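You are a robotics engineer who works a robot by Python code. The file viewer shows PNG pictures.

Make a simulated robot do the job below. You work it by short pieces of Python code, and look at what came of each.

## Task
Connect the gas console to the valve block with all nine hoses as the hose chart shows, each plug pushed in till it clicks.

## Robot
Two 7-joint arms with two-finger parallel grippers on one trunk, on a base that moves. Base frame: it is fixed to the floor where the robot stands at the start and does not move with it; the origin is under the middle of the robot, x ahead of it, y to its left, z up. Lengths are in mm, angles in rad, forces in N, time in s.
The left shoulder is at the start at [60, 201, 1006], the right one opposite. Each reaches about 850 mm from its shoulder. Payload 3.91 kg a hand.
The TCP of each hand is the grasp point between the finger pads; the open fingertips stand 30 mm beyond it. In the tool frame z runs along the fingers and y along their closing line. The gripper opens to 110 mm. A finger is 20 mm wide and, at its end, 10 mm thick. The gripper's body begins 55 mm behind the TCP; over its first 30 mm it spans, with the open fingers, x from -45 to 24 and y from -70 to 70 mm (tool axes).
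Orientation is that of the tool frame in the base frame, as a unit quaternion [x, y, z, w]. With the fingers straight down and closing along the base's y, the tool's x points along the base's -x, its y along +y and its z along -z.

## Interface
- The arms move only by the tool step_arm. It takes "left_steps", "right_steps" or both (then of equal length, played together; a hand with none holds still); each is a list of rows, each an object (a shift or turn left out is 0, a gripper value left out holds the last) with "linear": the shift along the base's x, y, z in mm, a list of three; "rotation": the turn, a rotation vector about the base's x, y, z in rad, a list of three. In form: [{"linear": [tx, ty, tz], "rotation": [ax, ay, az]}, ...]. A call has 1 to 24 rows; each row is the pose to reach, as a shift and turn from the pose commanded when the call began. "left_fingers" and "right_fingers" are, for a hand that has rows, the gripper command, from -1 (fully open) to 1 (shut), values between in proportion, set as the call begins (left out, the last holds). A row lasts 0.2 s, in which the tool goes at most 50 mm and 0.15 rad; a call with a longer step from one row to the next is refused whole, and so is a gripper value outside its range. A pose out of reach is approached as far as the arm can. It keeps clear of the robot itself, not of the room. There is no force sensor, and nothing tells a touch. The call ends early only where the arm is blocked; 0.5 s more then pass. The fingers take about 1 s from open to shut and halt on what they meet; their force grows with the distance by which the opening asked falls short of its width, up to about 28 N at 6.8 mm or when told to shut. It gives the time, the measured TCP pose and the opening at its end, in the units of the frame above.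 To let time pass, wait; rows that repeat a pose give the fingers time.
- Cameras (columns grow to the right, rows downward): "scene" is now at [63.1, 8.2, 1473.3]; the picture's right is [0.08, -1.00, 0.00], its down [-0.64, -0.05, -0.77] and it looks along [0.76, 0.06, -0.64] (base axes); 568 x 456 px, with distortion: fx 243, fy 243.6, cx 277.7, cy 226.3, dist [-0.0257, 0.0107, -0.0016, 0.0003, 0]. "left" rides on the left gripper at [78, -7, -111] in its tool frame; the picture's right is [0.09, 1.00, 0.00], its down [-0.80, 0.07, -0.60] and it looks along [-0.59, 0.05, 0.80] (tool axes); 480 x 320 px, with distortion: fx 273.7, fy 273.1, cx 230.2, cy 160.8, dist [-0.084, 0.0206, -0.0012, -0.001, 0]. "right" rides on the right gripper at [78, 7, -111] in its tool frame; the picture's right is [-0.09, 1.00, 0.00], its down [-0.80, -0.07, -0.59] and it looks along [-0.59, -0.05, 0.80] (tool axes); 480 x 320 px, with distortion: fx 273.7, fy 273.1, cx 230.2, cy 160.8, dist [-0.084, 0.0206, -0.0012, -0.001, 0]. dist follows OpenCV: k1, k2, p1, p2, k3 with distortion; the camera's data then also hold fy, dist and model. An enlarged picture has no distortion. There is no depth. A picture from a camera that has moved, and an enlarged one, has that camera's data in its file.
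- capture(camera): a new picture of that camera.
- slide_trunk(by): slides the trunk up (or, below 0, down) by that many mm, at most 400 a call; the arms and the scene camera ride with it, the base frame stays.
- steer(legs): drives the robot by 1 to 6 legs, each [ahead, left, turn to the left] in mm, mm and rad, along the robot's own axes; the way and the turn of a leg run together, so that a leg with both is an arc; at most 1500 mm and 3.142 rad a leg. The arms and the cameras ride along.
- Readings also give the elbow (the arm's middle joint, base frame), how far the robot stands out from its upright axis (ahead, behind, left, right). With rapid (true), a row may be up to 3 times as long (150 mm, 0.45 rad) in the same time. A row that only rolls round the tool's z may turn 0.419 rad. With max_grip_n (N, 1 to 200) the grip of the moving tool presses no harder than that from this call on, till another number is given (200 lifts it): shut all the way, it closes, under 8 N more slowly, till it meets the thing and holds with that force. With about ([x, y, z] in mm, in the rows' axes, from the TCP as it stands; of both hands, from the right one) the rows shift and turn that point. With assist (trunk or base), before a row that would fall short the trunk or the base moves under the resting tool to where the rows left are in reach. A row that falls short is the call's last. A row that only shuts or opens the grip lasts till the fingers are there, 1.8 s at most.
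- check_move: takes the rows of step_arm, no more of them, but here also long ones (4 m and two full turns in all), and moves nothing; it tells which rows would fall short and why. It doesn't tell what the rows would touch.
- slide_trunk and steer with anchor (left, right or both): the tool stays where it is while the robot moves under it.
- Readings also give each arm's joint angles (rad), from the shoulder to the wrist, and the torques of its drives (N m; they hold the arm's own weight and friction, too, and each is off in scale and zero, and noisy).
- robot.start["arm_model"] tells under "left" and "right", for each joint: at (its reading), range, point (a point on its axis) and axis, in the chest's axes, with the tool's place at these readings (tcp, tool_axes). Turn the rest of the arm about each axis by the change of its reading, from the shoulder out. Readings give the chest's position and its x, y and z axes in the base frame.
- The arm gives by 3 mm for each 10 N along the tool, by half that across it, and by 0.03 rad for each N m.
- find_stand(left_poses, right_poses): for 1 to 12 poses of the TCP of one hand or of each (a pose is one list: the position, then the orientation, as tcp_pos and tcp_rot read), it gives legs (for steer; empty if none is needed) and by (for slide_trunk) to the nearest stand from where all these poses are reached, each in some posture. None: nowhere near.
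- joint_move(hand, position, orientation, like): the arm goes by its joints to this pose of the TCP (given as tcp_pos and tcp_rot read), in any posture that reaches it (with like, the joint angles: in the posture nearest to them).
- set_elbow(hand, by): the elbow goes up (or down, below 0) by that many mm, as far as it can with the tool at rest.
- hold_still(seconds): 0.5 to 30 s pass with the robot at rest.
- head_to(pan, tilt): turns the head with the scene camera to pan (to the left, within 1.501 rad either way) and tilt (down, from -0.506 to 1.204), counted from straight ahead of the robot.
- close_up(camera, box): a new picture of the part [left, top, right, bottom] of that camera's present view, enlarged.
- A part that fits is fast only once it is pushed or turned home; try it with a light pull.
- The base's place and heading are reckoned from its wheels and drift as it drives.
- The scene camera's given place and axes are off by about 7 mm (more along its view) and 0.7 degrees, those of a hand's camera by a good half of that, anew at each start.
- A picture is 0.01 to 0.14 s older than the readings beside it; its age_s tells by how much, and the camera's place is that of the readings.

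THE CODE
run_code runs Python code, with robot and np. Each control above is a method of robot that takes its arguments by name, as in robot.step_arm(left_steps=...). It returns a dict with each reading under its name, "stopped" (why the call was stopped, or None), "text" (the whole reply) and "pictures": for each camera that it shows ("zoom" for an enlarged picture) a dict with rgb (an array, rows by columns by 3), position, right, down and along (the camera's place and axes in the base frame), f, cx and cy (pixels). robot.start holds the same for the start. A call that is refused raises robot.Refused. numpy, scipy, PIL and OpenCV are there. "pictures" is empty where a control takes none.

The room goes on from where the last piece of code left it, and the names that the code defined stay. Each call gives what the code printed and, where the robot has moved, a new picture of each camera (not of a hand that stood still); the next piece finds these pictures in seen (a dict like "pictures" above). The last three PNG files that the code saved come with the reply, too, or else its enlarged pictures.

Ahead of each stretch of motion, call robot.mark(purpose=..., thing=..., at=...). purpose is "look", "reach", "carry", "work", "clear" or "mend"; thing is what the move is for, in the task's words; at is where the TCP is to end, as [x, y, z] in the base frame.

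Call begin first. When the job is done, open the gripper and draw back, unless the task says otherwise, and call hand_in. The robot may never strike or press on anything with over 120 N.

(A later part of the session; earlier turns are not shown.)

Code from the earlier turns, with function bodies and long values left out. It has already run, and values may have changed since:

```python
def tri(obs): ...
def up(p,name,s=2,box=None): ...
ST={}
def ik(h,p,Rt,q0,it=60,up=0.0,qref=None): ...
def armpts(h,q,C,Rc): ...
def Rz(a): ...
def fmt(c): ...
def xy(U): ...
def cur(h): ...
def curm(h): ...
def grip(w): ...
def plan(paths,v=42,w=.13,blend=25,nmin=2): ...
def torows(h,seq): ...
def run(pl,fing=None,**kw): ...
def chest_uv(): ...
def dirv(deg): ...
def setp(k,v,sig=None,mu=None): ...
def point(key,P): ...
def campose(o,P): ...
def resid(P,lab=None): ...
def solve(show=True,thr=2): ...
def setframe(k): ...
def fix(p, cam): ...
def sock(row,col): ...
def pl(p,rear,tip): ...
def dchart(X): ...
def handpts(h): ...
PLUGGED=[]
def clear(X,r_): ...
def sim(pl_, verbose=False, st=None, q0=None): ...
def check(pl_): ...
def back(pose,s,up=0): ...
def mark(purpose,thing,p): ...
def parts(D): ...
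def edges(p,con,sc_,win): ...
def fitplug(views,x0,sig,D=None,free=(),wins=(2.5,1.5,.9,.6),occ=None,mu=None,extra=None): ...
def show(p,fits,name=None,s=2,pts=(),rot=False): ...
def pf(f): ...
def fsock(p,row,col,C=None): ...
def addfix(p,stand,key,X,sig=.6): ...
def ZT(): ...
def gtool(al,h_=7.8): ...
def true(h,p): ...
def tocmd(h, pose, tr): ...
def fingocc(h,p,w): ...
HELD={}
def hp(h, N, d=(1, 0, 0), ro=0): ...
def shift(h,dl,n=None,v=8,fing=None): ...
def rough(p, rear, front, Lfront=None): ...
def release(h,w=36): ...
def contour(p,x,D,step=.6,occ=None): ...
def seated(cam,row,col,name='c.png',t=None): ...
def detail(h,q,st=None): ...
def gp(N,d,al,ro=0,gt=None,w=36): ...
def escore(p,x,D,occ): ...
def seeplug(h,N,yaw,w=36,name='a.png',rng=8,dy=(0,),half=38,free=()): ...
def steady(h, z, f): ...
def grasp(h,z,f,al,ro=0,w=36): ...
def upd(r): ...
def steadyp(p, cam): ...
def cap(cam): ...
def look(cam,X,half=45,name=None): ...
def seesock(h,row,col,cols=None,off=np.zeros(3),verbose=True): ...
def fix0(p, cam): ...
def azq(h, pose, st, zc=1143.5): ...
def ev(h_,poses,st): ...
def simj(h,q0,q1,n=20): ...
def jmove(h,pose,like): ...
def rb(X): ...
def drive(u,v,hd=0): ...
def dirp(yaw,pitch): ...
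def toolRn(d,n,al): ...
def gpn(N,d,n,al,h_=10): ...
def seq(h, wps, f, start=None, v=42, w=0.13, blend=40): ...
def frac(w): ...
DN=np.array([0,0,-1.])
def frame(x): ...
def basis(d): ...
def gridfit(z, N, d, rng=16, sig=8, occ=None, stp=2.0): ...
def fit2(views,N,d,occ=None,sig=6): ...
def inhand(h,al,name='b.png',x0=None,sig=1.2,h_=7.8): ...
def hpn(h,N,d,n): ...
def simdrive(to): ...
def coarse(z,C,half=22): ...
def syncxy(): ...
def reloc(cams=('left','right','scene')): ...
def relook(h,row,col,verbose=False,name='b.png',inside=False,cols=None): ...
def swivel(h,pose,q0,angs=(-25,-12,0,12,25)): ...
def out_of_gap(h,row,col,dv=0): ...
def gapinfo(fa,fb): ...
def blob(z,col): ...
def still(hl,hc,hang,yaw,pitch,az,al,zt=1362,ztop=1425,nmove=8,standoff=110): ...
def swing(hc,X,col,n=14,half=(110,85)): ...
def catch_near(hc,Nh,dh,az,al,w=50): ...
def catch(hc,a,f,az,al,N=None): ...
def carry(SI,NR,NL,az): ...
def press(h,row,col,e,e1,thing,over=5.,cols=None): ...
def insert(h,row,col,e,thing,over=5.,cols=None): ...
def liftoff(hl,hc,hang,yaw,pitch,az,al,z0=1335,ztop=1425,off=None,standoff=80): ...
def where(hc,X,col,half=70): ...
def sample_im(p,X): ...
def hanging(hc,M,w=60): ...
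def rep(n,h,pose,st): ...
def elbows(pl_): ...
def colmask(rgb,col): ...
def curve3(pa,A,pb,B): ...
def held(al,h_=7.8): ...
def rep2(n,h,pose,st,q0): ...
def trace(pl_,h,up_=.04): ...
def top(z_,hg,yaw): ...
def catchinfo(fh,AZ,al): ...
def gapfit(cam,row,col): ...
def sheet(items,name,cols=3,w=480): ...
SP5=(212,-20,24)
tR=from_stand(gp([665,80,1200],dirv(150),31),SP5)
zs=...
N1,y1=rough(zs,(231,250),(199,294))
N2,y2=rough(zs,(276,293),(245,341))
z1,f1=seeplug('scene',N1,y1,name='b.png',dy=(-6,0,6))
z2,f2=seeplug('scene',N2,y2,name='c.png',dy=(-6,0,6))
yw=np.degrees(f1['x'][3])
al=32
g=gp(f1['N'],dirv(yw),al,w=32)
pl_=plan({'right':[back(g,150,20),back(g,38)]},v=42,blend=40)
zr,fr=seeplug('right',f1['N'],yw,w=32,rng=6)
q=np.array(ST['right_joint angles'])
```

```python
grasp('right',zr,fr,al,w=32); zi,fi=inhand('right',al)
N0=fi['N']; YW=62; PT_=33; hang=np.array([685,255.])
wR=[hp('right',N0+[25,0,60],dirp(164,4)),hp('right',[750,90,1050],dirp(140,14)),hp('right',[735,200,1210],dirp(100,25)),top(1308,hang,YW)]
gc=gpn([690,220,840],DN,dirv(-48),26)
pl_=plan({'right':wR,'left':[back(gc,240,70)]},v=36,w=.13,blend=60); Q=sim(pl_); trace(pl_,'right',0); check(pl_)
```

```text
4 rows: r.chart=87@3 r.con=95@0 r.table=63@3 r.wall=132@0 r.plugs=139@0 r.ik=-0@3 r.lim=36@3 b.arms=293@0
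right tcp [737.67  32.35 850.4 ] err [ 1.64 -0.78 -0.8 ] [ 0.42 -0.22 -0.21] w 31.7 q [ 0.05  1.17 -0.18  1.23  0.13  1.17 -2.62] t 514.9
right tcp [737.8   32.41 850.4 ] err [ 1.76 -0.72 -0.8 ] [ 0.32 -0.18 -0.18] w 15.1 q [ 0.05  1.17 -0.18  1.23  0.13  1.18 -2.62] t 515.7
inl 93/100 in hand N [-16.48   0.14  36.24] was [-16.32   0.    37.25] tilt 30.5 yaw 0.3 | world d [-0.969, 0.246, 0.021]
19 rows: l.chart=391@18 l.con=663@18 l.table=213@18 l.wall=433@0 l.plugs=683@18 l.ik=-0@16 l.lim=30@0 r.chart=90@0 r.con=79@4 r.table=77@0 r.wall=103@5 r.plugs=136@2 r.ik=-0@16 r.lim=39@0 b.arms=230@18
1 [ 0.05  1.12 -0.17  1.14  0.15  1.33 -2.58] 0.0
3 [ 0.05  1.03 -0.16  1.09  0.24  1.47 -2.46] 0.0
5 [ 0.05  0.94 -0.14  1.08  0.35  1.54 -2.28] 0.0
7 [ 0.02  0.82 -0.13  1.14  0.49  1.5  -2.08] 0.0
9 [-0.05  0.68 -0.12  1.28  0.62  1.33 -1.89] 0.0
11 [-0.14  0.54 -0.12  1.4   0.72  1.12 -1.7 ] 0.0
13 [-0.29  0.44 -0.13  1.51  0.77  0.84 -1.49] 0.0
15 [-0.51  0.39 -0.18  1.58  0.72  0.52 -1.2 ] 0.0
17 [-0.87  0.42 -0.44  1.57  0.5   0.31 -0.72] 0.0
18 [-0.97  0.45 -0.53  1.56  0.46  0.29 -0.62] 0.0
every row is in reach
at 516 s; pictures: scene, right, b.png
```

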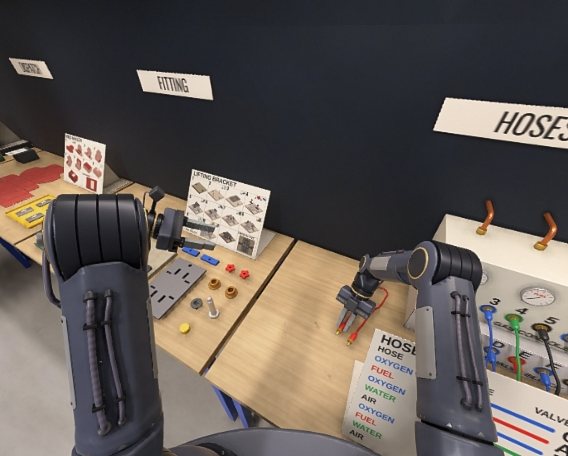

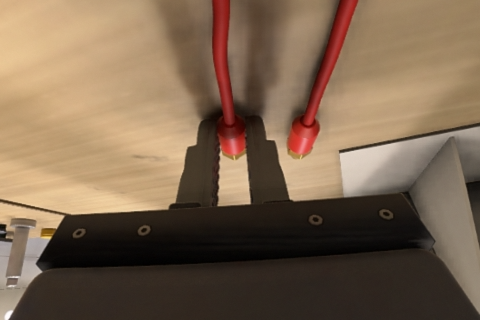

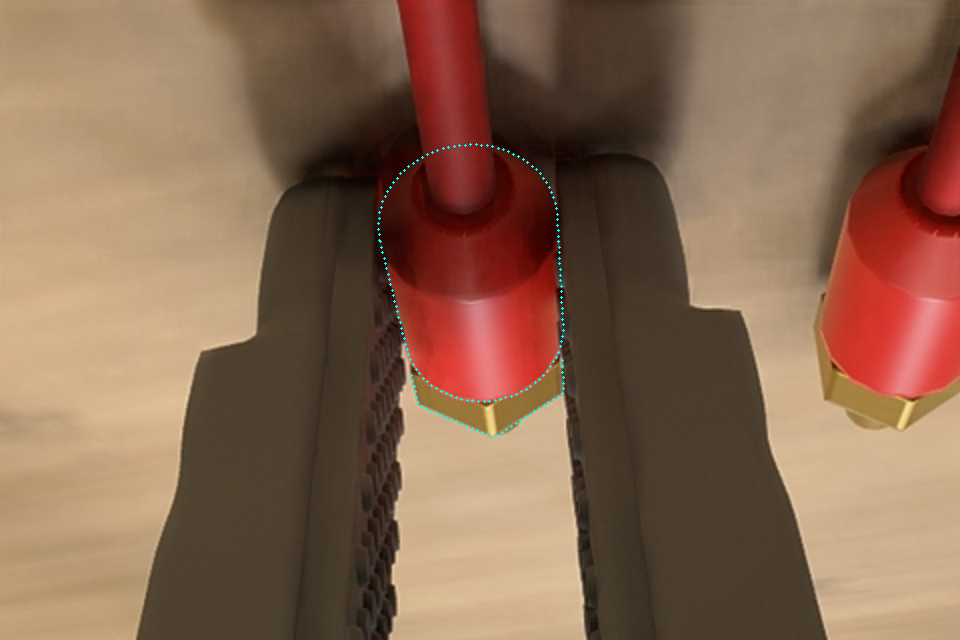

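```python
mark('carry','red fuel hose',wR[-1][0]); run(pl_); upd(robot.hold_still(seconds=1.5))
a=look('left',[700,200,845],150,'a.png'); b=look('scene',[700,200,845],150,'b.png')
M,e_=tri([(a,*blob(a,'red')),(b,*blob(b,'red'))]); print(M,e_,blob(a,'red'),blob(b,'red'))
```

```text
right tcp [ 695.5   275.68 1308.7 ] err [-0.05  1.14 -0.7 ] [-0.28 -0.38 -0.42] w 15.1 q [-0.99  0.45 -0.55  1.56  0.45  0.28 -0.6 ] t 520.0
left tcp [ 533.08  395.94 1046.2 ] err [ 1.7  -0.23 -0.35] [-0.02 -0.29 -0.32] w 59.6 q [-0.16  0.8  -1.01  1.81  1.33  1.62  0.48] t 520.0
[ 593.32  344.41 1018.91] [34.657196492608485, 34.657196492608456] (np.float64(253.48837209302326), np.float64(209.88372093023256)) (np.float64(7.081632653061225), np.float64(34.39795918367347))
at 522 s; pictures: scene, right, left, a.png, b.png
```

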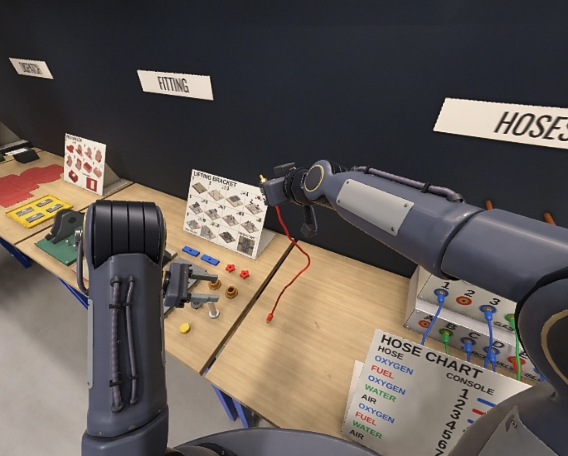

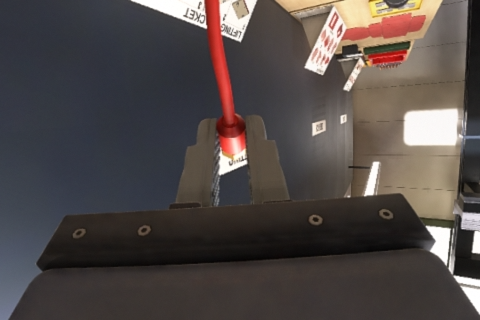

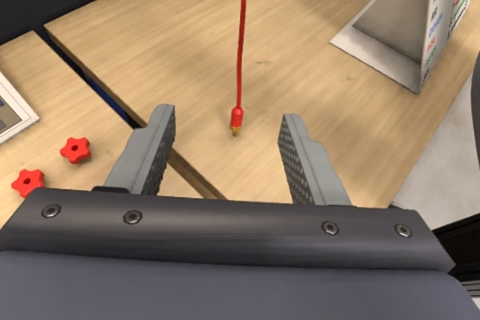

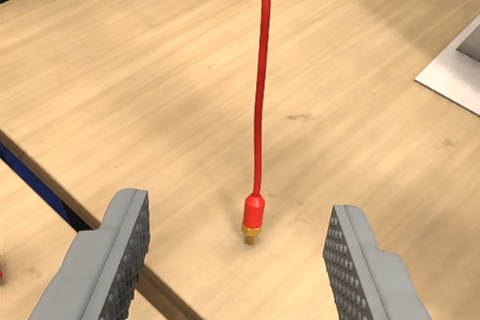

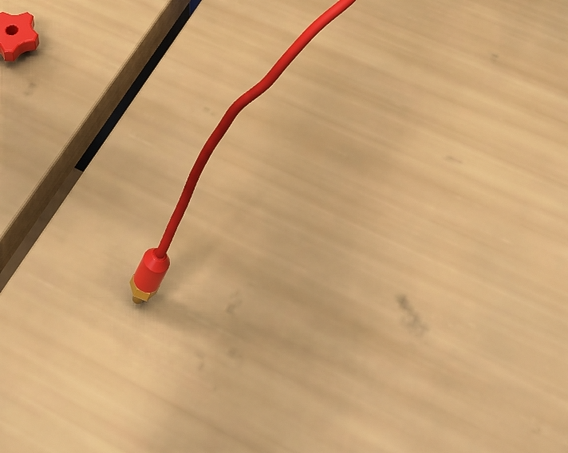

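```python
M,e_=tri([(a,253.5,211),(b,151,270)]); T_,e2=tri([(a,250,243),(b,138,305)]); print(M,e_,T_,e2)
d0=(T_-M)/np.linalg.norm(T_-M); a2,b2=look('left',M+10*d0,42),look('scene',M+10*d0,42)
fh=fit2([a2,b2],T_-14*d0,d0,occ=[fingocc('left',a2,60),None]); fh['ims'][0].save('a.png'); fh['ims'][1].save('b.png')
print('lean',np.degrees(np.arccos(-fh['d'][2])),'azimuth',np.degrees(np.arctan2(fh['d'][1],fh['d'][0])), 'tip',fh['N']+14*fh['d'])
for AZ in(-50,-42): gc=catchinfo(fh,AZ,26)
```

```text
[628.9  258.47 854.17] [0.28304952426609353, 0.2830495242660877] [622.26 264.72 818.98] [0.8449307583178238, 0.8449307583175504]
[625.25 262.96 835.16] [-0.2   0.24 -0.95] 391 412
lean 18.08997781588288 azimuth 129.8317017371548 tip [622.47 266.3  821.85]
8 rows: l.chart=276@7 l.con=476@7 l.table=62@7 l.wall=389@7 l.plugs=505@7 l.ik=-0@5 l.lim=47@0 b.arms=86@7
[-0.28  1.13 -0.63  1.8   1.6   0.96  0.41]
{'nose': 62, 'body': 73, 'flange': 97, 'link1': 110, 'link2': 119, 'wrist': 142, 'brkt': 162}
bolt 61.61649474643565 [618.44 271.03 871.57] tilt -44.08987152428381
9 rows: l.chart=264@8 l.con=468@8 l.table=61@8 l.wall=402@8 l.plugs=502@8 l.ik=-0@6 l.lim=48@0 b.arms=87@8
[-0.3   1.11 -0.6   1.9   1.83  0.9   0.28]
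{'nose': 61, 'body': 69, 'flange': 96, 'link1': 109, 'link2': 119, 'wrist': 142, 'brkt': 162}
bolt 70.70790045405487 [616.19 268.86 871.5 ] tilt -43.8409464383924
at 522 s; pictures: a.png, b.png
```

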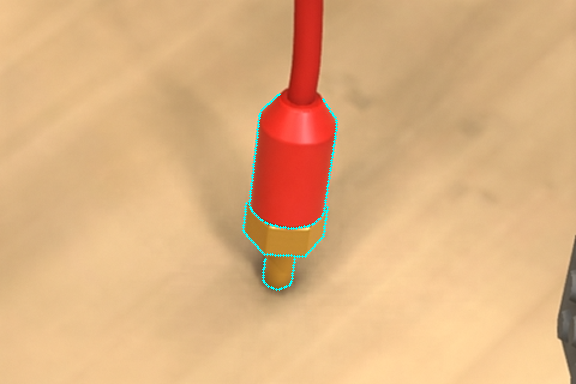

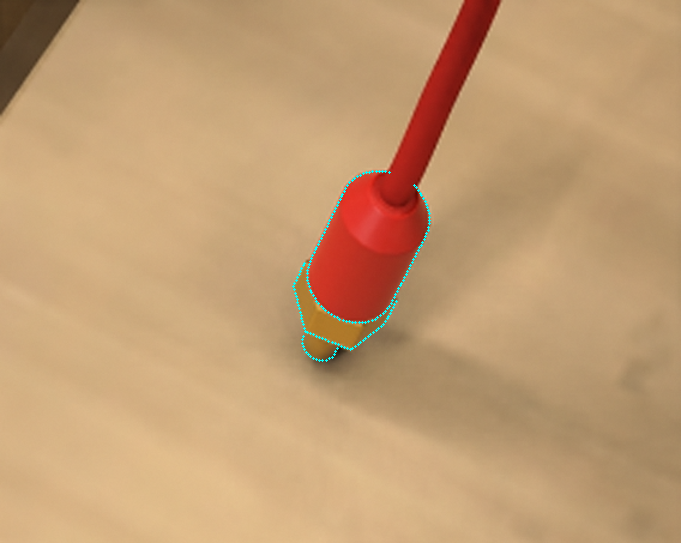

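```python
AZ=-50; gc=gpn(fh['N'],fh['d'],dirv(AZ),26,h_=10)
mark('reach','loose plug of the red fuel hose',gc[0])
pl_=plan({'left':[back(gc,110,15),back(gc,42,2)]},v=36,blend=30); run(pl_,fing={'left':grip(50)})
a2,b2=look('left',fh['N']+[0,0,10],42),look('scene',fh['N']+[0,0,10],42)
fh2=fit2([a2,b2],fh['N'],fh['d'],occ=[fingocc('left',a2,50),None]); fh2['ims'][0].save('a.png'); fh2['ims'][1].save('b.png')
if fh2['inl']>.75*fh2['n'] and np.linalg.norm(fh2['N']-fh['N'])<5: zi,fi=catch('left',a2,fh2,AZ,26)
```

```text
left tcp [599.79 295.06 901.9 ] err [ 0.77  0.94 -0.9 ] [ 0.21 -0.11 -0.18] w 49.5 q [-0.39  1.13 -0.86  1.85  1.61  1.16  0.43] t 523.9
[625.46 262.91 835.19] [-0.21  0.24 -0.95] 368 398
left tcp [620.18 269.62 869.4 ] err [ 1.04  0.96 -0.88] [-0.09 -0.05 -0.32] w 33.5 q [-0.4   1.23 -0.79  1.79  1.7   1.11  0.44] t 525.1
left tcp [620.4  269.33 869.8 ] err [ 1.26  0.68 -0.48] [-0.12 -0.02 -0.22] w 15.6 q [-0.4   1.22 -0.79  1.79  1.7   1.11  0.44] t 525.9
inl 108/113 in hand N [-19.61  -0.07  32.59] was [-18.81   0.    32.93] tilt 25.5 yaw -0.5 | world d [-0.206, 0.247, -0.947]
at 526 s; pictures: scene, left, a.png, b.png, c.png
```

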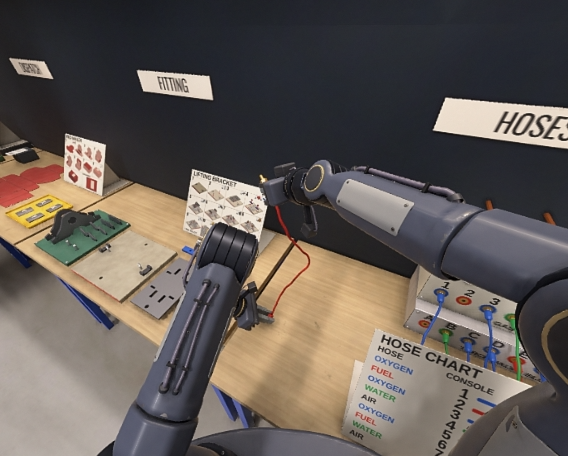

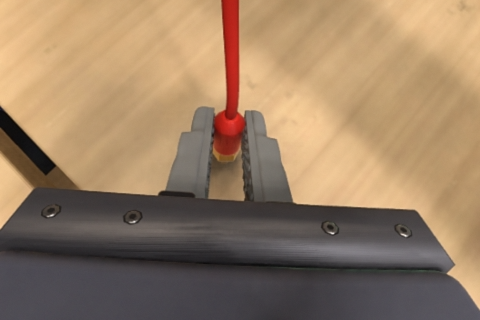

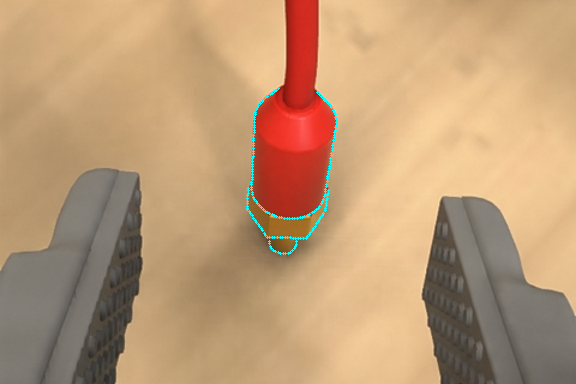

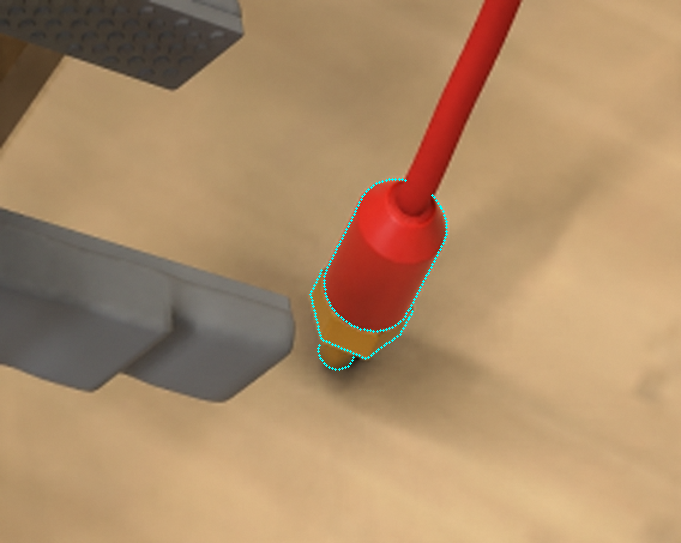

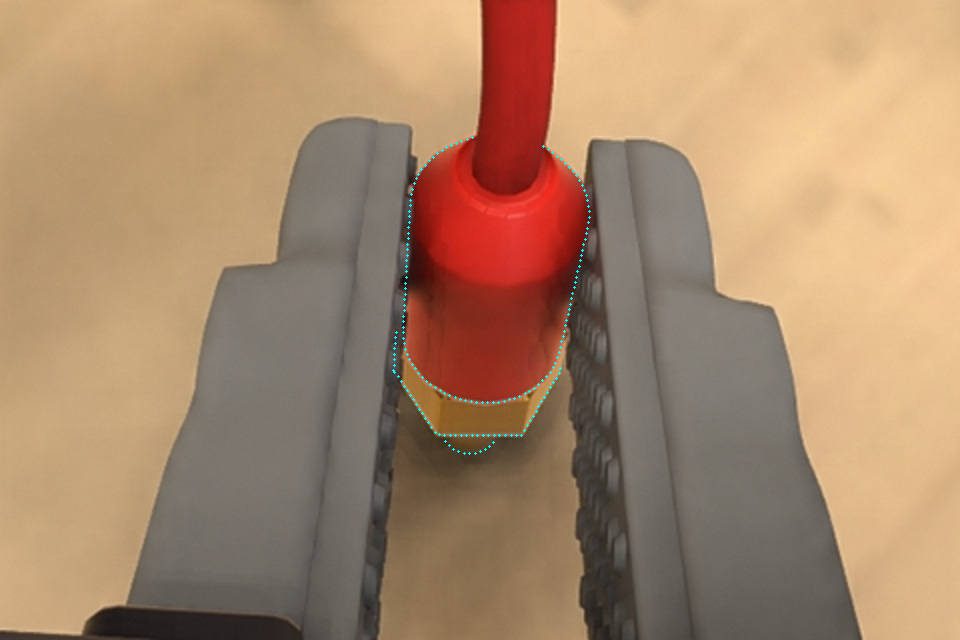

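```python
S=sock('b',1); pre=hp('left',S-[24,0,0])
for SI,vl in(((207,-270,0),-90),((207,-310,0),-130),((207,-300,-6),-130)):
    pl_=carry(SI,[780,vl-360,1260],[780,vl,1260],AZ); C,Rc=chest_uv(); q=np.array(ST['left_joint angles'])
    for pp,Rm in pl_['left']: q,e_=ik('left',Rc.T@(pp-C),Rc.T@Rm,q,it=16,up=0)
    C2=np.array([SI[0]+2,SI[1],C[2]]); R2=Rz(np.radians(SI[2])); print(SI,q)
    for pp,Rm in seq('left',[hp('left',[785,-215,1130],dirp(0,-5)),hp('left',[795,-222,1020],dirp(0,-10)),hp('left',[797,-215,925],dirp(0,-7)),pre],np.linspace(.08,1,12),start=hp('left',[780,vl,1260])): q,e_=ik('left',R2.T@(pp-C2),R2.T@Rm,q,it=16,up=0)
    print(q,detail('left',q,SI))
```

```text
22 rows: l.chart=277@0 l.con=479@0 l.table=67@0 l.wall=387@21 l.plugs=507@0 l.ik=-0@14 l.lim=63@6 r.chart=180@11 r.con=228@21 r.table=267@12 r.wall=245@21 r.plugs=349@14 r.ik=-0@12 r.lim=63@12 b.arms=69@0
{'left': array([-1.14,  0.59, -1.34,  1.36,  0.28,  1.14, -0.14]), 'right': array([-1.19,  0.5 , -1.29,  1.44,  0.17,  1.  , -0.08])}
[438, 422, 409, 397, 387, 380, 373, 364, 358, 355, 354, 357, 362, 366, 366, 364, 361, 359, 358, 358, 359, 360]
(207, -270, 0) [-1.15  0.9  -1.77  1.36  0.79  1.31 -0.45]
left largest step 0.86
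[-0.94  1.42 -1.09  1.68  1.5   0.52 -0.78] fore1=10 fore2=18 fore0=18 cam=21 | elbow [ 464. -305. 1283.]
22 rows: l.chart=277@0 l.con=479@0 l.table=67@0 l.wall=387@21 l.plugs=507@0 l.ik=-0@14 l.lim=63@6 r.chart=180@11 r.con=228@21 r.table=267@12 r.wall=245@21 r.plugs=349@14 r.ik=-0@12 r.lim=63@12 b.arms=69@0
{'left': array([-1.14,  0.59, -1.34,  1.36,  0.28,  1.14, -0.14]), 'right': array([-1.19,  0.5 , -1.29,  1.44,  0.17,  1.  , -0.08])}
[438, 422, 409, 397, 387, 380, 373, 364, 358, 355, 354, 357, 362, 366, 366, 364, 361, 359, 358, 358, 359, 360]
(207, -310, 0) [-1.15  0.9  -1.77  1.36  0.79  1.31 -0.45]
left largest step 0.81
[-0.85  1.34 -1.05  1.72  1.54  0.48 -0.95] fore1=16 cam=21 fore0=21 fore2=24 | elbow [ 485. -315. 1299.]
22 rows: l.chart=278@0 l.con=481@0 l.table=67@0 l.wall=393@0 l.plugs=508@0 l.ik=-0@11 l.lim=63@6 r.chart=187@10 r.con=253@14 r.table=267@12 r.wall=243@21 r.plugs=370@13 r.ik=-0@16 r.lim=87@12 b.arms=70@0
{'left': array([-1.2 ,  0.52, -1.44,  1.44,  0.21,  1.11, -0.1 ]), 'right': array([-1.12,  0.55, -1.15,  1.36,  0.2 ,  1.02, -0.1 ])}
[438, 423, 410, 400, 391, 384, 379, 371, 365, 362, 362, 363, 364, 365, 364, 362, 359, 358, 357, 358, 359, 360]
(207, -300, -6) [-1.16  0.88 -1.86  1.44  0.78  1.3  -0.47]
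left largest step 0.81
[-0.8   1.31 -1.07  1.79  1.63  0.47 -1.03] fore1=18 cam=21 fore0=22 fore2=27 | elbow [ 495. -318. 1305.]
at 526 s; pictures: none, as the robot has not moved
```

```python
SI=(210,-325,0)
pl_=carry(SI,[782,-500,1260],[782,-140,1260],AZ)
if check(pl_):
    mark('carry','red fuel hose',pl_['right'][-1][0]); run(pl_); simdrive(SI)
    p=cap('scene'); up(p,'a.png',3,box=(180,150,420,320))
```

```text
22 rows: l.chart=277@0 l.con=479@0 l.table=67@0 l.wall=390@21 l.plugs=507@0 l.ik=-0@14 l.lim=63@6 r.chart=180@11 r.con=231@21 r.table=267@12 r.wall=248@21 r.plugs=352@14 r.ik=-0@19 r.lim=63@12 b.arms=69@0
{'left': array([-1.14,  0.58, -1.34,  1.36,  0.28,  1.13, -0.15]), 'right': array([-1.2 ,  0.5 , -1.29,  1.44,  0.17,  1.  , -0.07])}
[438, 422, 409, 397, 388, 380, 373, 365, 358, 355, 355, 358, 363, 366, 366, 364, 361, 359, 358, 358, 359, 360]
every row is in reach
left tcp [ 629.03  376.05 1280.8 ] err [ 1.72  0.37 -0.18] [ 0.24  0.1  -0.04] w 15.6 q [-1.13  0.93 -1.81  1.36  0.83  1.34 -0.49] t 531.0
right tcp [ 774.58   44.98 1282.6 ] err [ 0.38 -1.8  -0.24] [-0.45  0.05 -0.1 ] w 15.1 q [-1.22  0.52 -1.32  1.44  0.19  1.   -0.08] t 531.0
l.chart=189 l.con=117 l.table=267 l.wall=251 l.plugs=230 r.chart=192 r.con=91 r.table=267 r.wall=207 r.plugs=220 legL=72 legR=178
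at 531 s; pictures: scene, right, left, a.png
```

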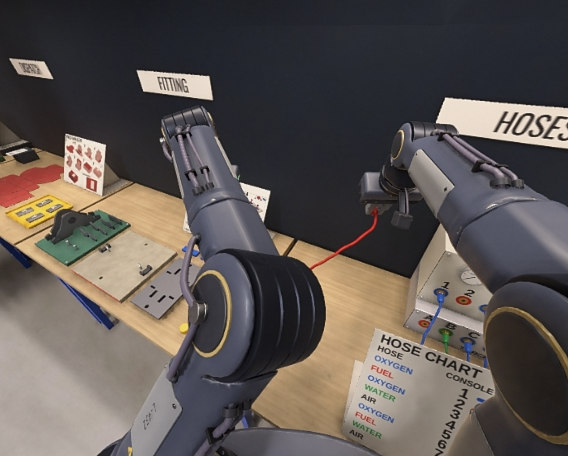

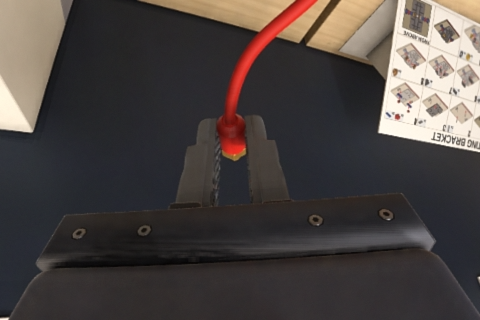

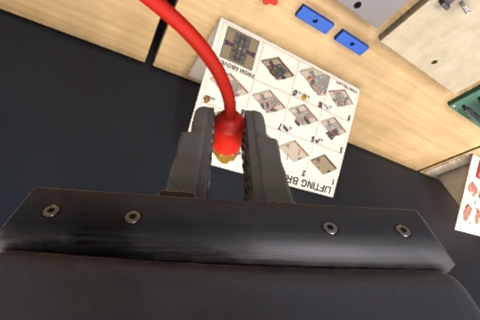

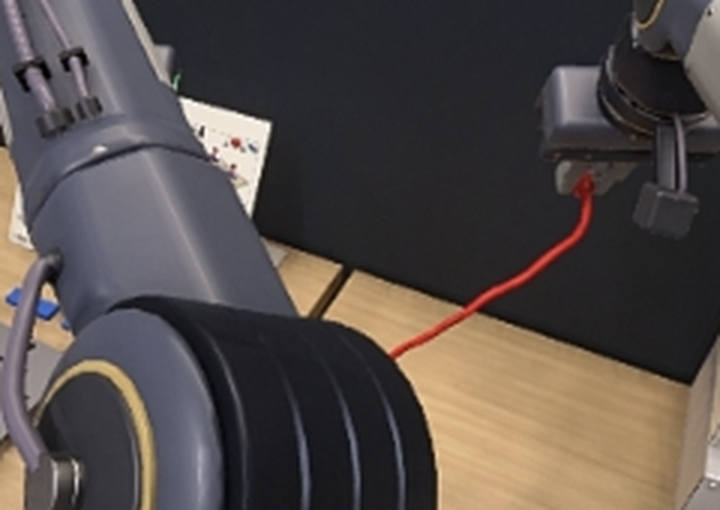

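```python
mark('carry','red fuel hose to the console',hp('right',[782,-500,1260])[0]); drive(*SI); syncxy()
def reloc_all(cams=('left','right','scene')):
    P0=list(PLUGGED); PLUGGED.clear()
    try: return reloc(cams)
    finally: PLUGGED.extend(P0)
reloc_all()
S=sock('b',1); pre=hp('left',S-[24,0,0]); S2=sock('c',2)
def sim0(pl_,Q=None):
    C,Rc=chest_uv(); Q=dict(Q) if Q else {h:np.array(ST[h+'_joint angles']) for h in('left','right')}; best={}
    for i in range(len(next(iter(pl_.values())))):
        PT={}
        for h in Q:
            if h in pl_: pp,Rm=pl_[h][i]; Q[h],e_=ik(h,Rc.T@(pp-C),Rc.T@Rm,Q[h],it=16,up=0)
            PT[h]=armpts(h,Q[h],C,Rc)
            if h in pl_:
                for k,v in clear(*PT[h]).items(): best[h[0]+'.'+k]=min(best.get(h[0]+'.'+k,1e9),v)
        (X1,r1),(X2,r2)=PT['left'],PT['right']; best['arms']=min(best.get('arms',1e9),(np.linalg.norm(X1[:,None]-X2[None],axis=2)-r1[:,None]-r2[None]).min())
    print(fmt(best)); return Q
F=np.linspace(.06,1,14)
A={'left':seq('left',[hp('left',[785,-215,1130],dirp(0,-5)),hp('left',[795,-226,1020],dirp(0,-10)),hp('left',[797,-220,925],dirp(0,-7)),pre],F),'right':seq('right',[hp('right',[790,-450,1095])],F)}
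Q=sim0(A); print(detail('left',Q['left']))
B={'left':seq('left',[hp('left',[795,-205,1010],dirp(0,-10)),hp('left',[770,-150,1120],dirp(0,-10)),hp('left',[720,0,1200],dirp(0,-10))],F,start=pre),'right':seq('right',[hp('right',[817,-330,1062]),hp('right',S2-[26,0,0])],F**2.5,start=hp('right',[790,-450,1095]))}
Q=sim0(B,Q); print(Q,detail('right',Q['right']))
```

```text
left carried cmd - measured [ 1.21 -2.26 -0.52] [-0.27 -0.3  -0.32]
right carried cmd - measured [-1.24 -0.57  0.54] [ 0.45 -0.08 -0.24]
drive None [ 207.53 -328.82    0.26] 533.8
[('s', 'b', 7), ('s', 'b', 8), ('s', 'b', 9)]
shift [1.95 2.63] turn 0.38 {'scene': [-0.0, 0.0, -0.0]} cost 0.1
stand [ 206.25 -327.19   -0.12]
left largest step 0.7
right largest step 0.3
l.chart=15 l.con=58 l.table=120 l.wall=249 l.plugs=39 r.chart=68 r.con=109 r.table=266 r.wall=277 r.plugs=187 arms=31
fore1=15 cam=20 fore0=21 fore2=22 | elbow [ 491. -335. 1291.]
left largest step 0.75
right largest step 0.93
l.chart=21 l.con=61 l.table=147 l.wall=250 l.plugs=42 r.chart=37 r.con=39 r.table=233 r.wall=229 r.plugs=77 arms=-26
{'left': array([-0.92,  0.76, -1.78,  1.49,  0.7 ,  1.34, -0.79]), 'right': array([-1.07,  1.26, -0.94,  1.33,  0.52,  0.58,  0.26])} cam=43 brkt=76 link2=87 wrist=95 | elbow [ 426. -298. 1335.]
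at 537 s; pictures: scene, right, left, 1844_zoom.png, 1845_zoom.png, 1846_zoom.png
```

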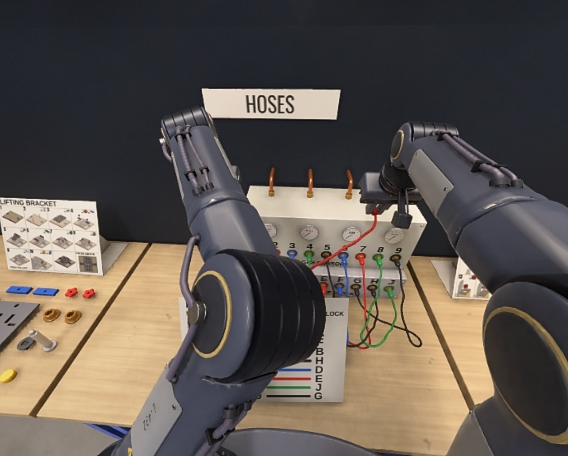

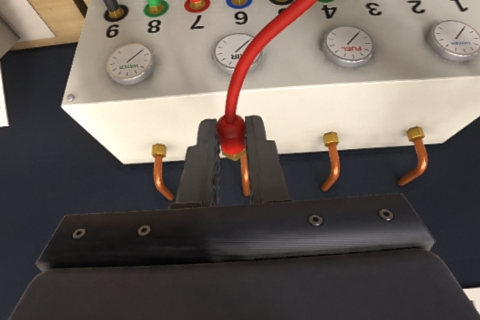

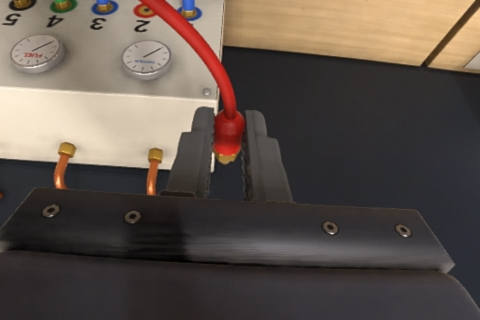

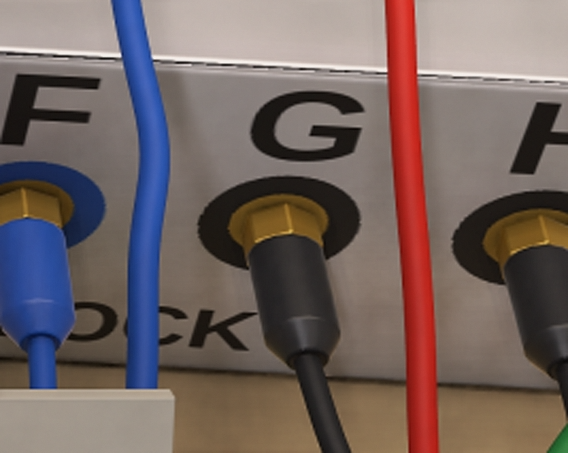

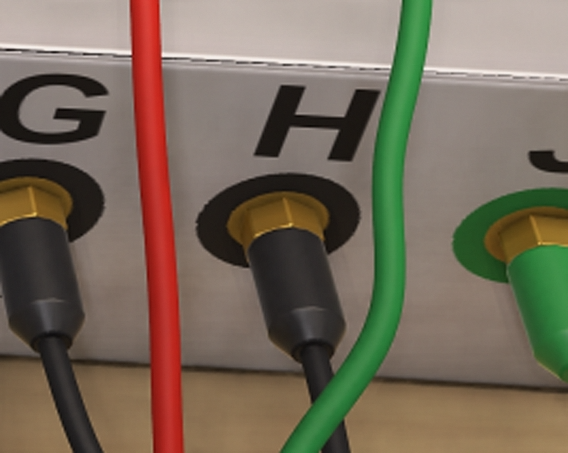

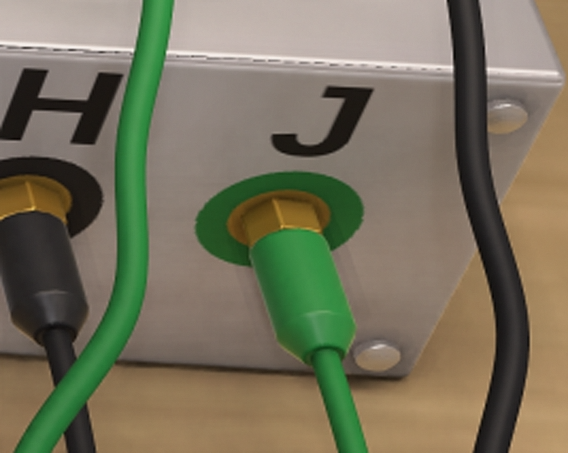

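```python
mark('carry','red fuel hose plug to A',hp('left',S)[0])
r=upd(robot.set_elbow(hand='left',by=85)); print(r['stopped'],ST['left_joint angles'],ST['clock']); print(curm('left')[0]-cur('left')[0])
reloc_all()
A={'left':seq('left',[hp('left',[785,-215,1130],dirp(0,-5)),hp('left',[795,-226,1020],dirp(0,-10)),hp('left',[797,-220,925],dirp(0,-7)),pre],F),'right':seq('right',[hp('right',[790,-450,1095])],F)}
Q=sim0(A); print(detail('left',Q['left']))
B={'left':seq('left',[hp('left',[795,-205,1010],dirp(0,-10)),hp('left',[770,-150,1120],dirp(0,-10)),hp('left',[720,0,1200],dirp(20,-10))],F,start=pre),'right':seq('right',[hp('right',[817,-330,1062]),hp('right',S2-[26,0,0])],F**2.5,start=hp('right',[790,-450,1095]))}
Q=sim0(B,Q); print(Q,detail('right',Q['right']))
zs=look('scene',[740,-300,1000],260,'a.png')
```

```text
None [-1.124, 0.552, -1.295, 1.358, 0.229, 1.131, -0.117] 537.9
[1.   1.13 0.59]
[('s', 'c', 2), ('s', 'b', 1), ('s', 'b', 7), ('s', 'b', 8), ('s', 'b', 9)]
shift [-0.23 -0.05] turn 0.06 {'scene': [0.0, -0.0, -0.1]} cost 0.0
stand [ 206.65 -326.32   -0.18]
left largest step 0.7
right largest step 0.3
l.chart=20 l.con=59 l.table=120 l.wall=249 l.plugs=39 r.chart=68 r.con=109 r.table=267 r.wall=277 r.plugs=187 arms=92
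cam=20 fore0=26 wrist=27 fore1=28 | elbow [ 521. -208. 1354.]
left largest step 0.73
right largest step 0.93
l.chart=21 l.con=61 l.table=147 l.wall=250 l.plugs=42 r.chart=37 r.con=39 r.table=233 r.wall=229 r.plugs=77 arms=65
{'left': array([-1.01,  0.52, -1.48,  1.5 ,  0.22,  1.17, -0.08]), 'right': array([-1.07,  1.26, -0.94,  1.34,  0.52,  0.57,  0.25])} cam=43 brkt=76 link2=87 wrist=95 | elbow [ 427. -296. 1336.]
at 542 s; pictures: scene, a.png
```

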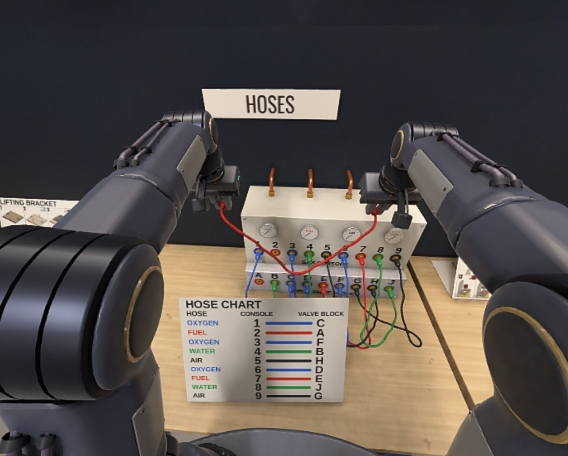

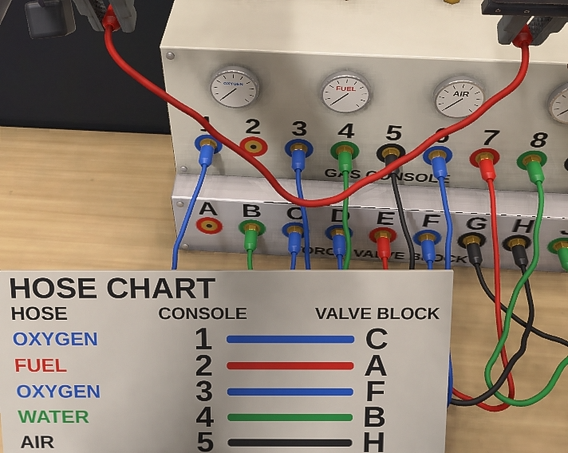

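```python
pl_=plan({'left':[hp('left',[788,-200,1130],dirp(0,-5)),hp('left',[797,-226,1030],dirp(0,-10))],'right':[hp('right',[792,-525,1135])]},v=42,blend=40); sim0(pl_)
if check(pl_):
    run(pl_); print(detail('left',np.array(ST['left_joint angles'])))
    zs=look('scene',[740,-330,980],230,'a.png'); zl=look('left',[780,-210,930],110,'b.png')
```

```text
l.chart=57 l.con=56 l.table=267 l.wall=246 l.plugs=121 r.chart=123 r.con=129 r.table=267 r.wall=275 r.plugs=221 arms=129
every row is in reach
left tcp [ 770.18 -225.72 1056.  ] err [ 0.78  0.21 -0.17] [0.5  0.44 0.17] w 15.6 q [-0.89  0.92 -0.97  1.53  0.44  0.81 -0.09] t 547.4
right tcp [ 759.02 -523.8  1157.4 ] err [-0.38  1.34 -0.44] [-0.5   0.24  0.03] w 15.1 q [-0.99  0.56 -1.14  1.7   0.28  0.63 -0.22] t 547.4
cam=59 brkt=90 flange=121 link1=127 | elbow [ 443. -250. 1406.]
at 548 s; pictures: scene, right, left, a.png, b.png
```

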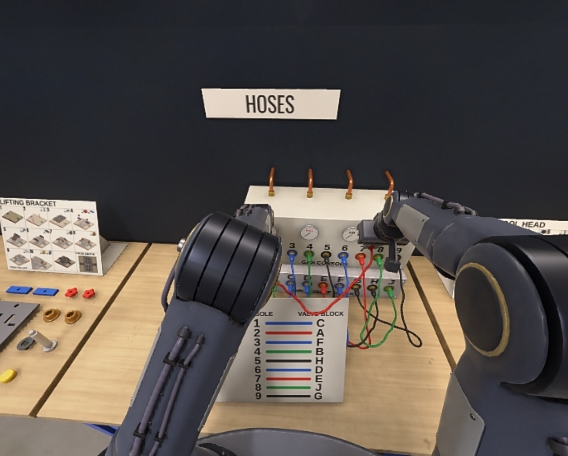

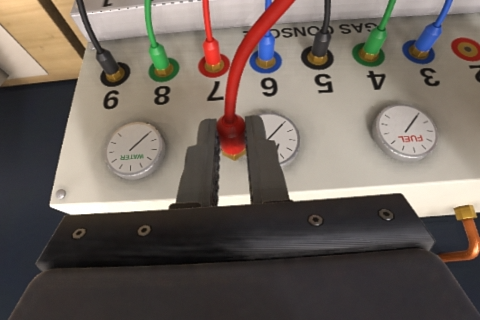

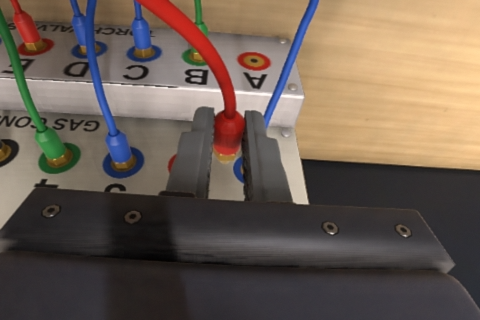

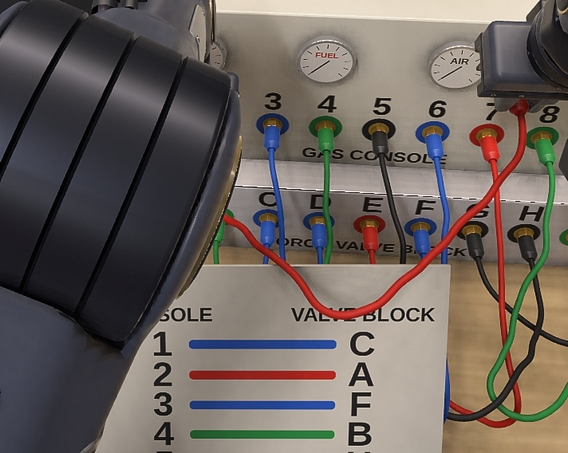

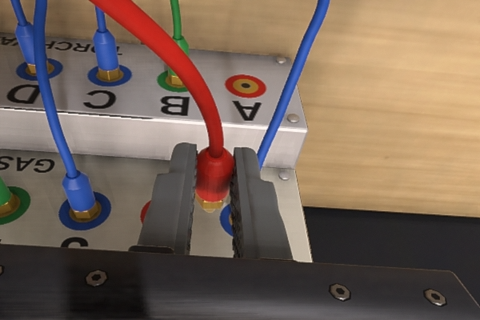

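```python
wl=[hp('left',[798,-225,960],dirp(0,-9)),hp('left',[798,-216,920],dirp(0,-6)),pre]
Lr=seq('left',wl,frac([.3,.6,.8,1,1,1,1,.9,.7,.5,.3]),blend=20)
r0=cur('right'); r1=hp('right',[802,-580,1125]); r2=hp('right',[800,-520,1085])
Rr=seq('right',[r1],frac([.6,1,1,.6,.2]))+seq('right',[r2],frac([.3,.8,1,1,.7,.3]),start=r1)
pl_={'left':Lr,'right':Rr}; sim0(pl_)
Nof=lambda h,ps: ps[0]+ps[1]@HELD[h][0]
print([round(np.linalg.norm(Nof('left',a)-Nof('right',b))) for a,b in zip(Lr,Rr)])
if check(pl_):
    run(pl_); print(detail('left',np.array(ST['left_joint angles'])))
    e=relook('left','b',1,verbose=True,cols=[1,2,3]); zs=look('scene',[740,-330,980],230,'a.png')
```

```text
left largest step 0.47
right largest step 0.4
right largest step 0.42
l.chart=21 l.con=56 l.table=120 l.wall=246 l.plugs=38 r.chart=80 r.con=96 r.table=267 r.wall=265 r.plugs=174 arms=141
[328, 346, 366, 382, 394, 400, 399, 395, 388, 384, 383]
every row is in reach
left tcp [ 766.39 -195.64  901.6 ] err [-1.88  0.56  1.03] [0.09 0.01 0.08] w 15.6 q [-0.55  1.04 -0.59  1.75  0.61  0.1  -0.36] t 553.2
right tcp [ 766.9  -518.47 1107.4 ] err [-0.49  1.68 -0.44] [-0.5   0.24  0.03] w 15.1 q [-0.88  0.63 -1.03  1.76  0.37  0.49 -0.28] t 553.2
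cam=21 fore0=27 wrist=27 fore1=30 | elbow [ 521. -209. 1356.]
   b 1 [ 0.   -0.15  0.32] 90 0.23 [17.61 10.76]
   b 2 [ 0.   -0.98 -0.22] 136 0.11 [18.25 11.28]
   b 3 [ 0.   -1.17 -0.14] 137 0.09 [18.23 11.25]
panel shift [-1.01 -0.51  0.46] sd [0.18 0.07 0.09] n 3
inl 106/112 in hand N [-19.35   0.13  32.34] was [-19.61  -0.07  32.59] tilt 25.5 yaw 0.2 | world d [1.0, 0.006, -0.003]
>> tip - socket [-10.34   0.38   0.96] nut - socket [-24.34   0.3    1.  ]  true-cmd [0.04 0.02 0.93] | torques [-4.9, -13.07, -1.44, -3.57, 0.21, -0.45, 0.06]
at 556 s; pictures: scene, right, left, b.png, a.png
```

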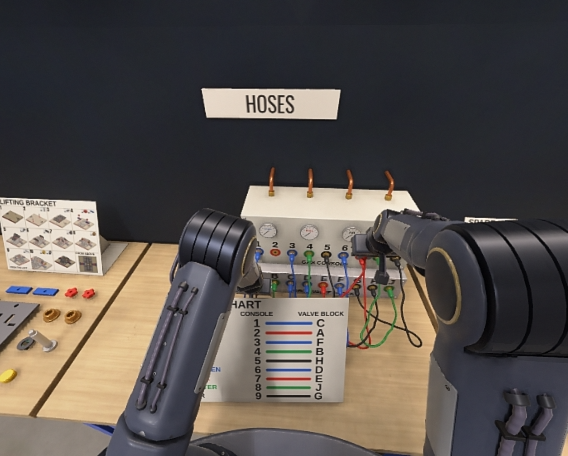

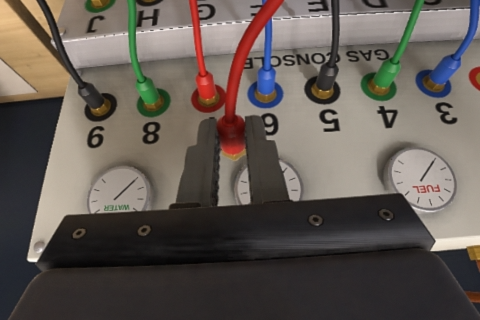

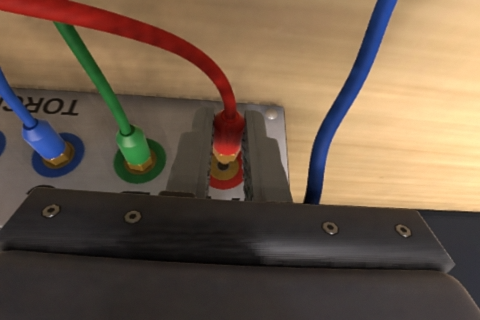

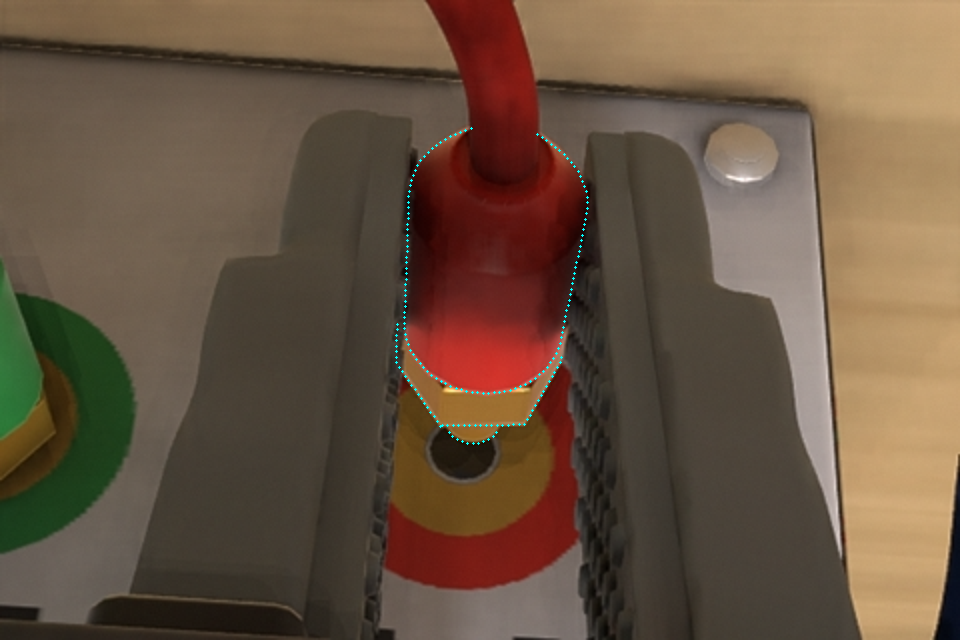

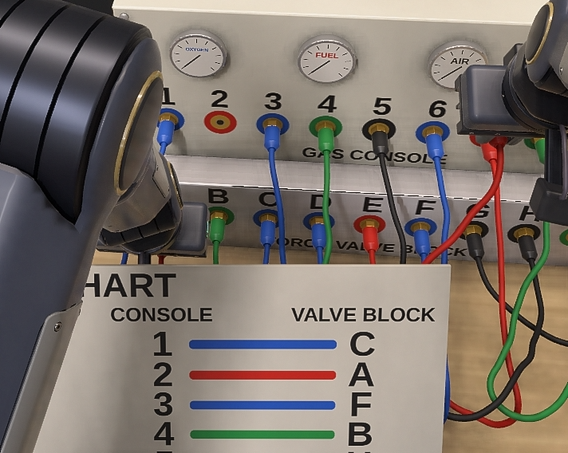

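```python
e['tip'][2]-=.5
ok,e3=insert('left','b',1,e,'red fuel hose plug into A',cols=[2,3]); print(ok,PLUGGED)
```

```text
left tcp [ 781.67 -195.74  900.1 ] err [-1.94  0.83 -0.01] [-0.04  0.26 -0.18] w 15.6 q [-0.55  1.06 -0.6   1.7   0.6   0.14 -0.35] t 557.1
panel shift [-1.95 -1.39 -0.2 ] sd [0.24 0.12 0.13] n 2
inl 90/100 in hand N [-19.42   0.14  32.28] was [-19.35   0.13  32.34] tilt 25.2 yaw 0.2 | world d [1.0, 0.003, -0.001]
>> tip - socket [ 3.22 -0.27  0.16] nut - socket [-10.78  -0.31   0.16] gap if on axis -10.48 (ray 0.4) true-cmd [-1.71 -0.05  0.57] | torques [-4.71, -15.31, -2.71, -5.84, 0.11, -1.4, 0.0]
left tcp [ 793.48 -196.61  900.  ] err [-4.13 -0.04 -0.11] [-0.22  0.29  0.12] w 15.6 q [-0.54  1.08 -0.62  1.64  0.6   0.18 -0.33] t 560.6
panel shift [-0.73  0.71 -0.21] sd [0.23 0.13 0.13] n 2
inl 88/99 in hand N [-19.27   0.12  32.1 ] was [-19.42   0.14  32.28] tilt 25.5 yaw 0.3 | world d [1.0, 0.008, -0.005]
>> tip - socket [13.38 -0.21  0.16] nut - socket [-0.61 -0.31  0.23] gap if on axis -0.20 (ray 0.5) true-cmd [-5.32 -0.11  0.57] | torques [-4.68, -16.65, -2.65, -9.46, 0.19, -2.82, -0.03]
left tcp [ 793.22 -196.73  899.6 ] err [ 4.27 -0.16 -0.51] [-0.1  -0.32  0.17] w 15.6 q [-0.54  1.08 -0.61  1.66  0.6   0.15 -0.34] t 561.9
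panel shift [-0.94  1.12  0.22] sd [0.23 0.12 0.13] n 2
inl 92/101 in hand N [-19.13   0.08  31.93] was [-19.27   0.12  32.1 ] tilt 25.4 yaw 0.2 | world d [1.0, 0.005, 0.008]
>> tip - socket [13.15 -0.25  0.43] nut - socket [-0.84 -0.31  0.31] gap if on axis -0.27 (ray 0.7) true-cmd [ 3.05 -0.09  0.16] | torques [-4.8, -14.27, -1.94, -2.91, 0.0, -0.2, 0.0]
HOLDS push lag [-5.36 -0.13 -0.36] pull lag [ 3.01 -0.11 -0.77]
True [('b', 7), ('c', 9), ('b', 9), ('c', 8), ('c', 7), ('b', 5), ('b', 3), ('c', 1), ('b', 6), ('c', 3), ('b', 8), ('c', 5), ('b', 4), ('c', 6), ('b', 2), ('c', 4), ('b', 1)]
at 563 s; pictures: scene, left, b.png
```

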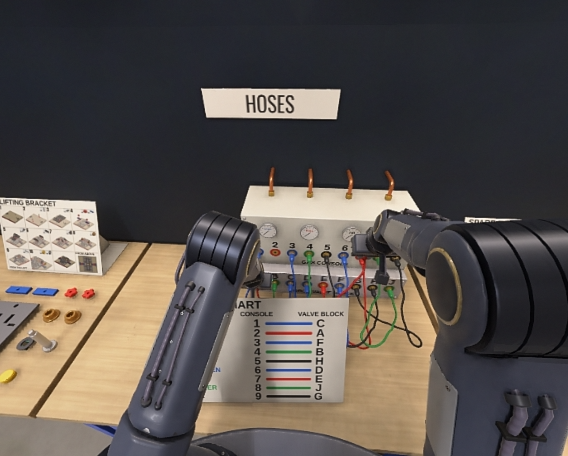

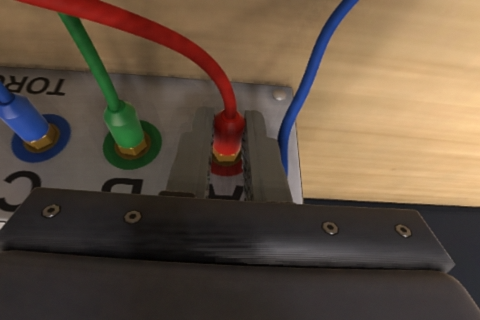

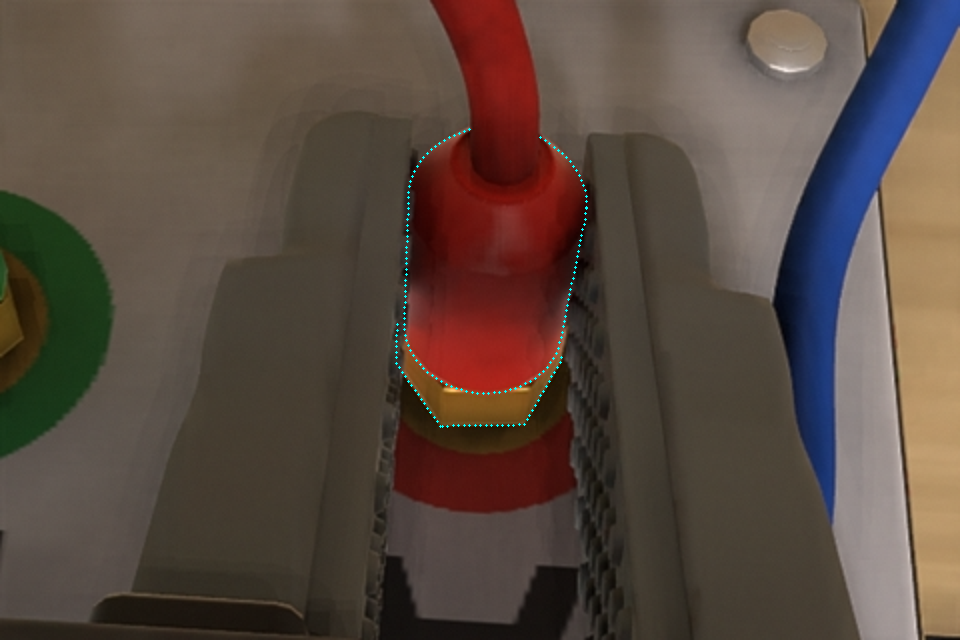

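```python
mark('work','light pull: red fuel hose plug in A',cur('left')[0]+[-2,0,0])
shift('left',[-2.0,0,0],n=2)
e3=relook('left','b',1,inside=True,cols=[2,3]); print(e3['lag']-e['lag'])
sheet([('left','b',2),('left','b',3)],'a.png',cols=2,w=640)
```

```text
left tcp [ 792.04 -197.05  900.  ] err [ 5.09 -0.47 -0.11] [-0.01 -0.45  0.19] w 15.6 q [-0.54  1.07 -0.6   1.67  0.6   0.13 -0.34] t 563.4
panel shift [ 0.67 -0.35 -0.51] sd [0.23 0.12 0.13] n 2
inl 89/101 in hand N [-19.04   0.08  31.85] was [-19.13   0.08  31.93] tilt 25.5 yaw 0.2 | world d [1.0, 0.003, 0.01]
>> tip - socket [12.1  -0.3   0.39] nut - socket [-1.9  -0.35  0.25] gap if on axis -1.43 (ray 0.5) true-cmd [ 4.03 -0.1  -0.06] | torques [-5.74, -13.05, -1.48, -1.34, 0.04, 0.67, 0.05]
[ 4.   -0.12 -0.99]
left b 2 ring n 138 nut-socket [-0.2   0.05 -0.01] yaw/pitch [0.1 0.5] inl 168 178
left b 3 ring n 139 nut-socket [-0.33  0.09 -0.04] yaw/pitch [-0.6 -0.1] inl 169 193
at 569 s; pictures: scene, b.png, a.png
```

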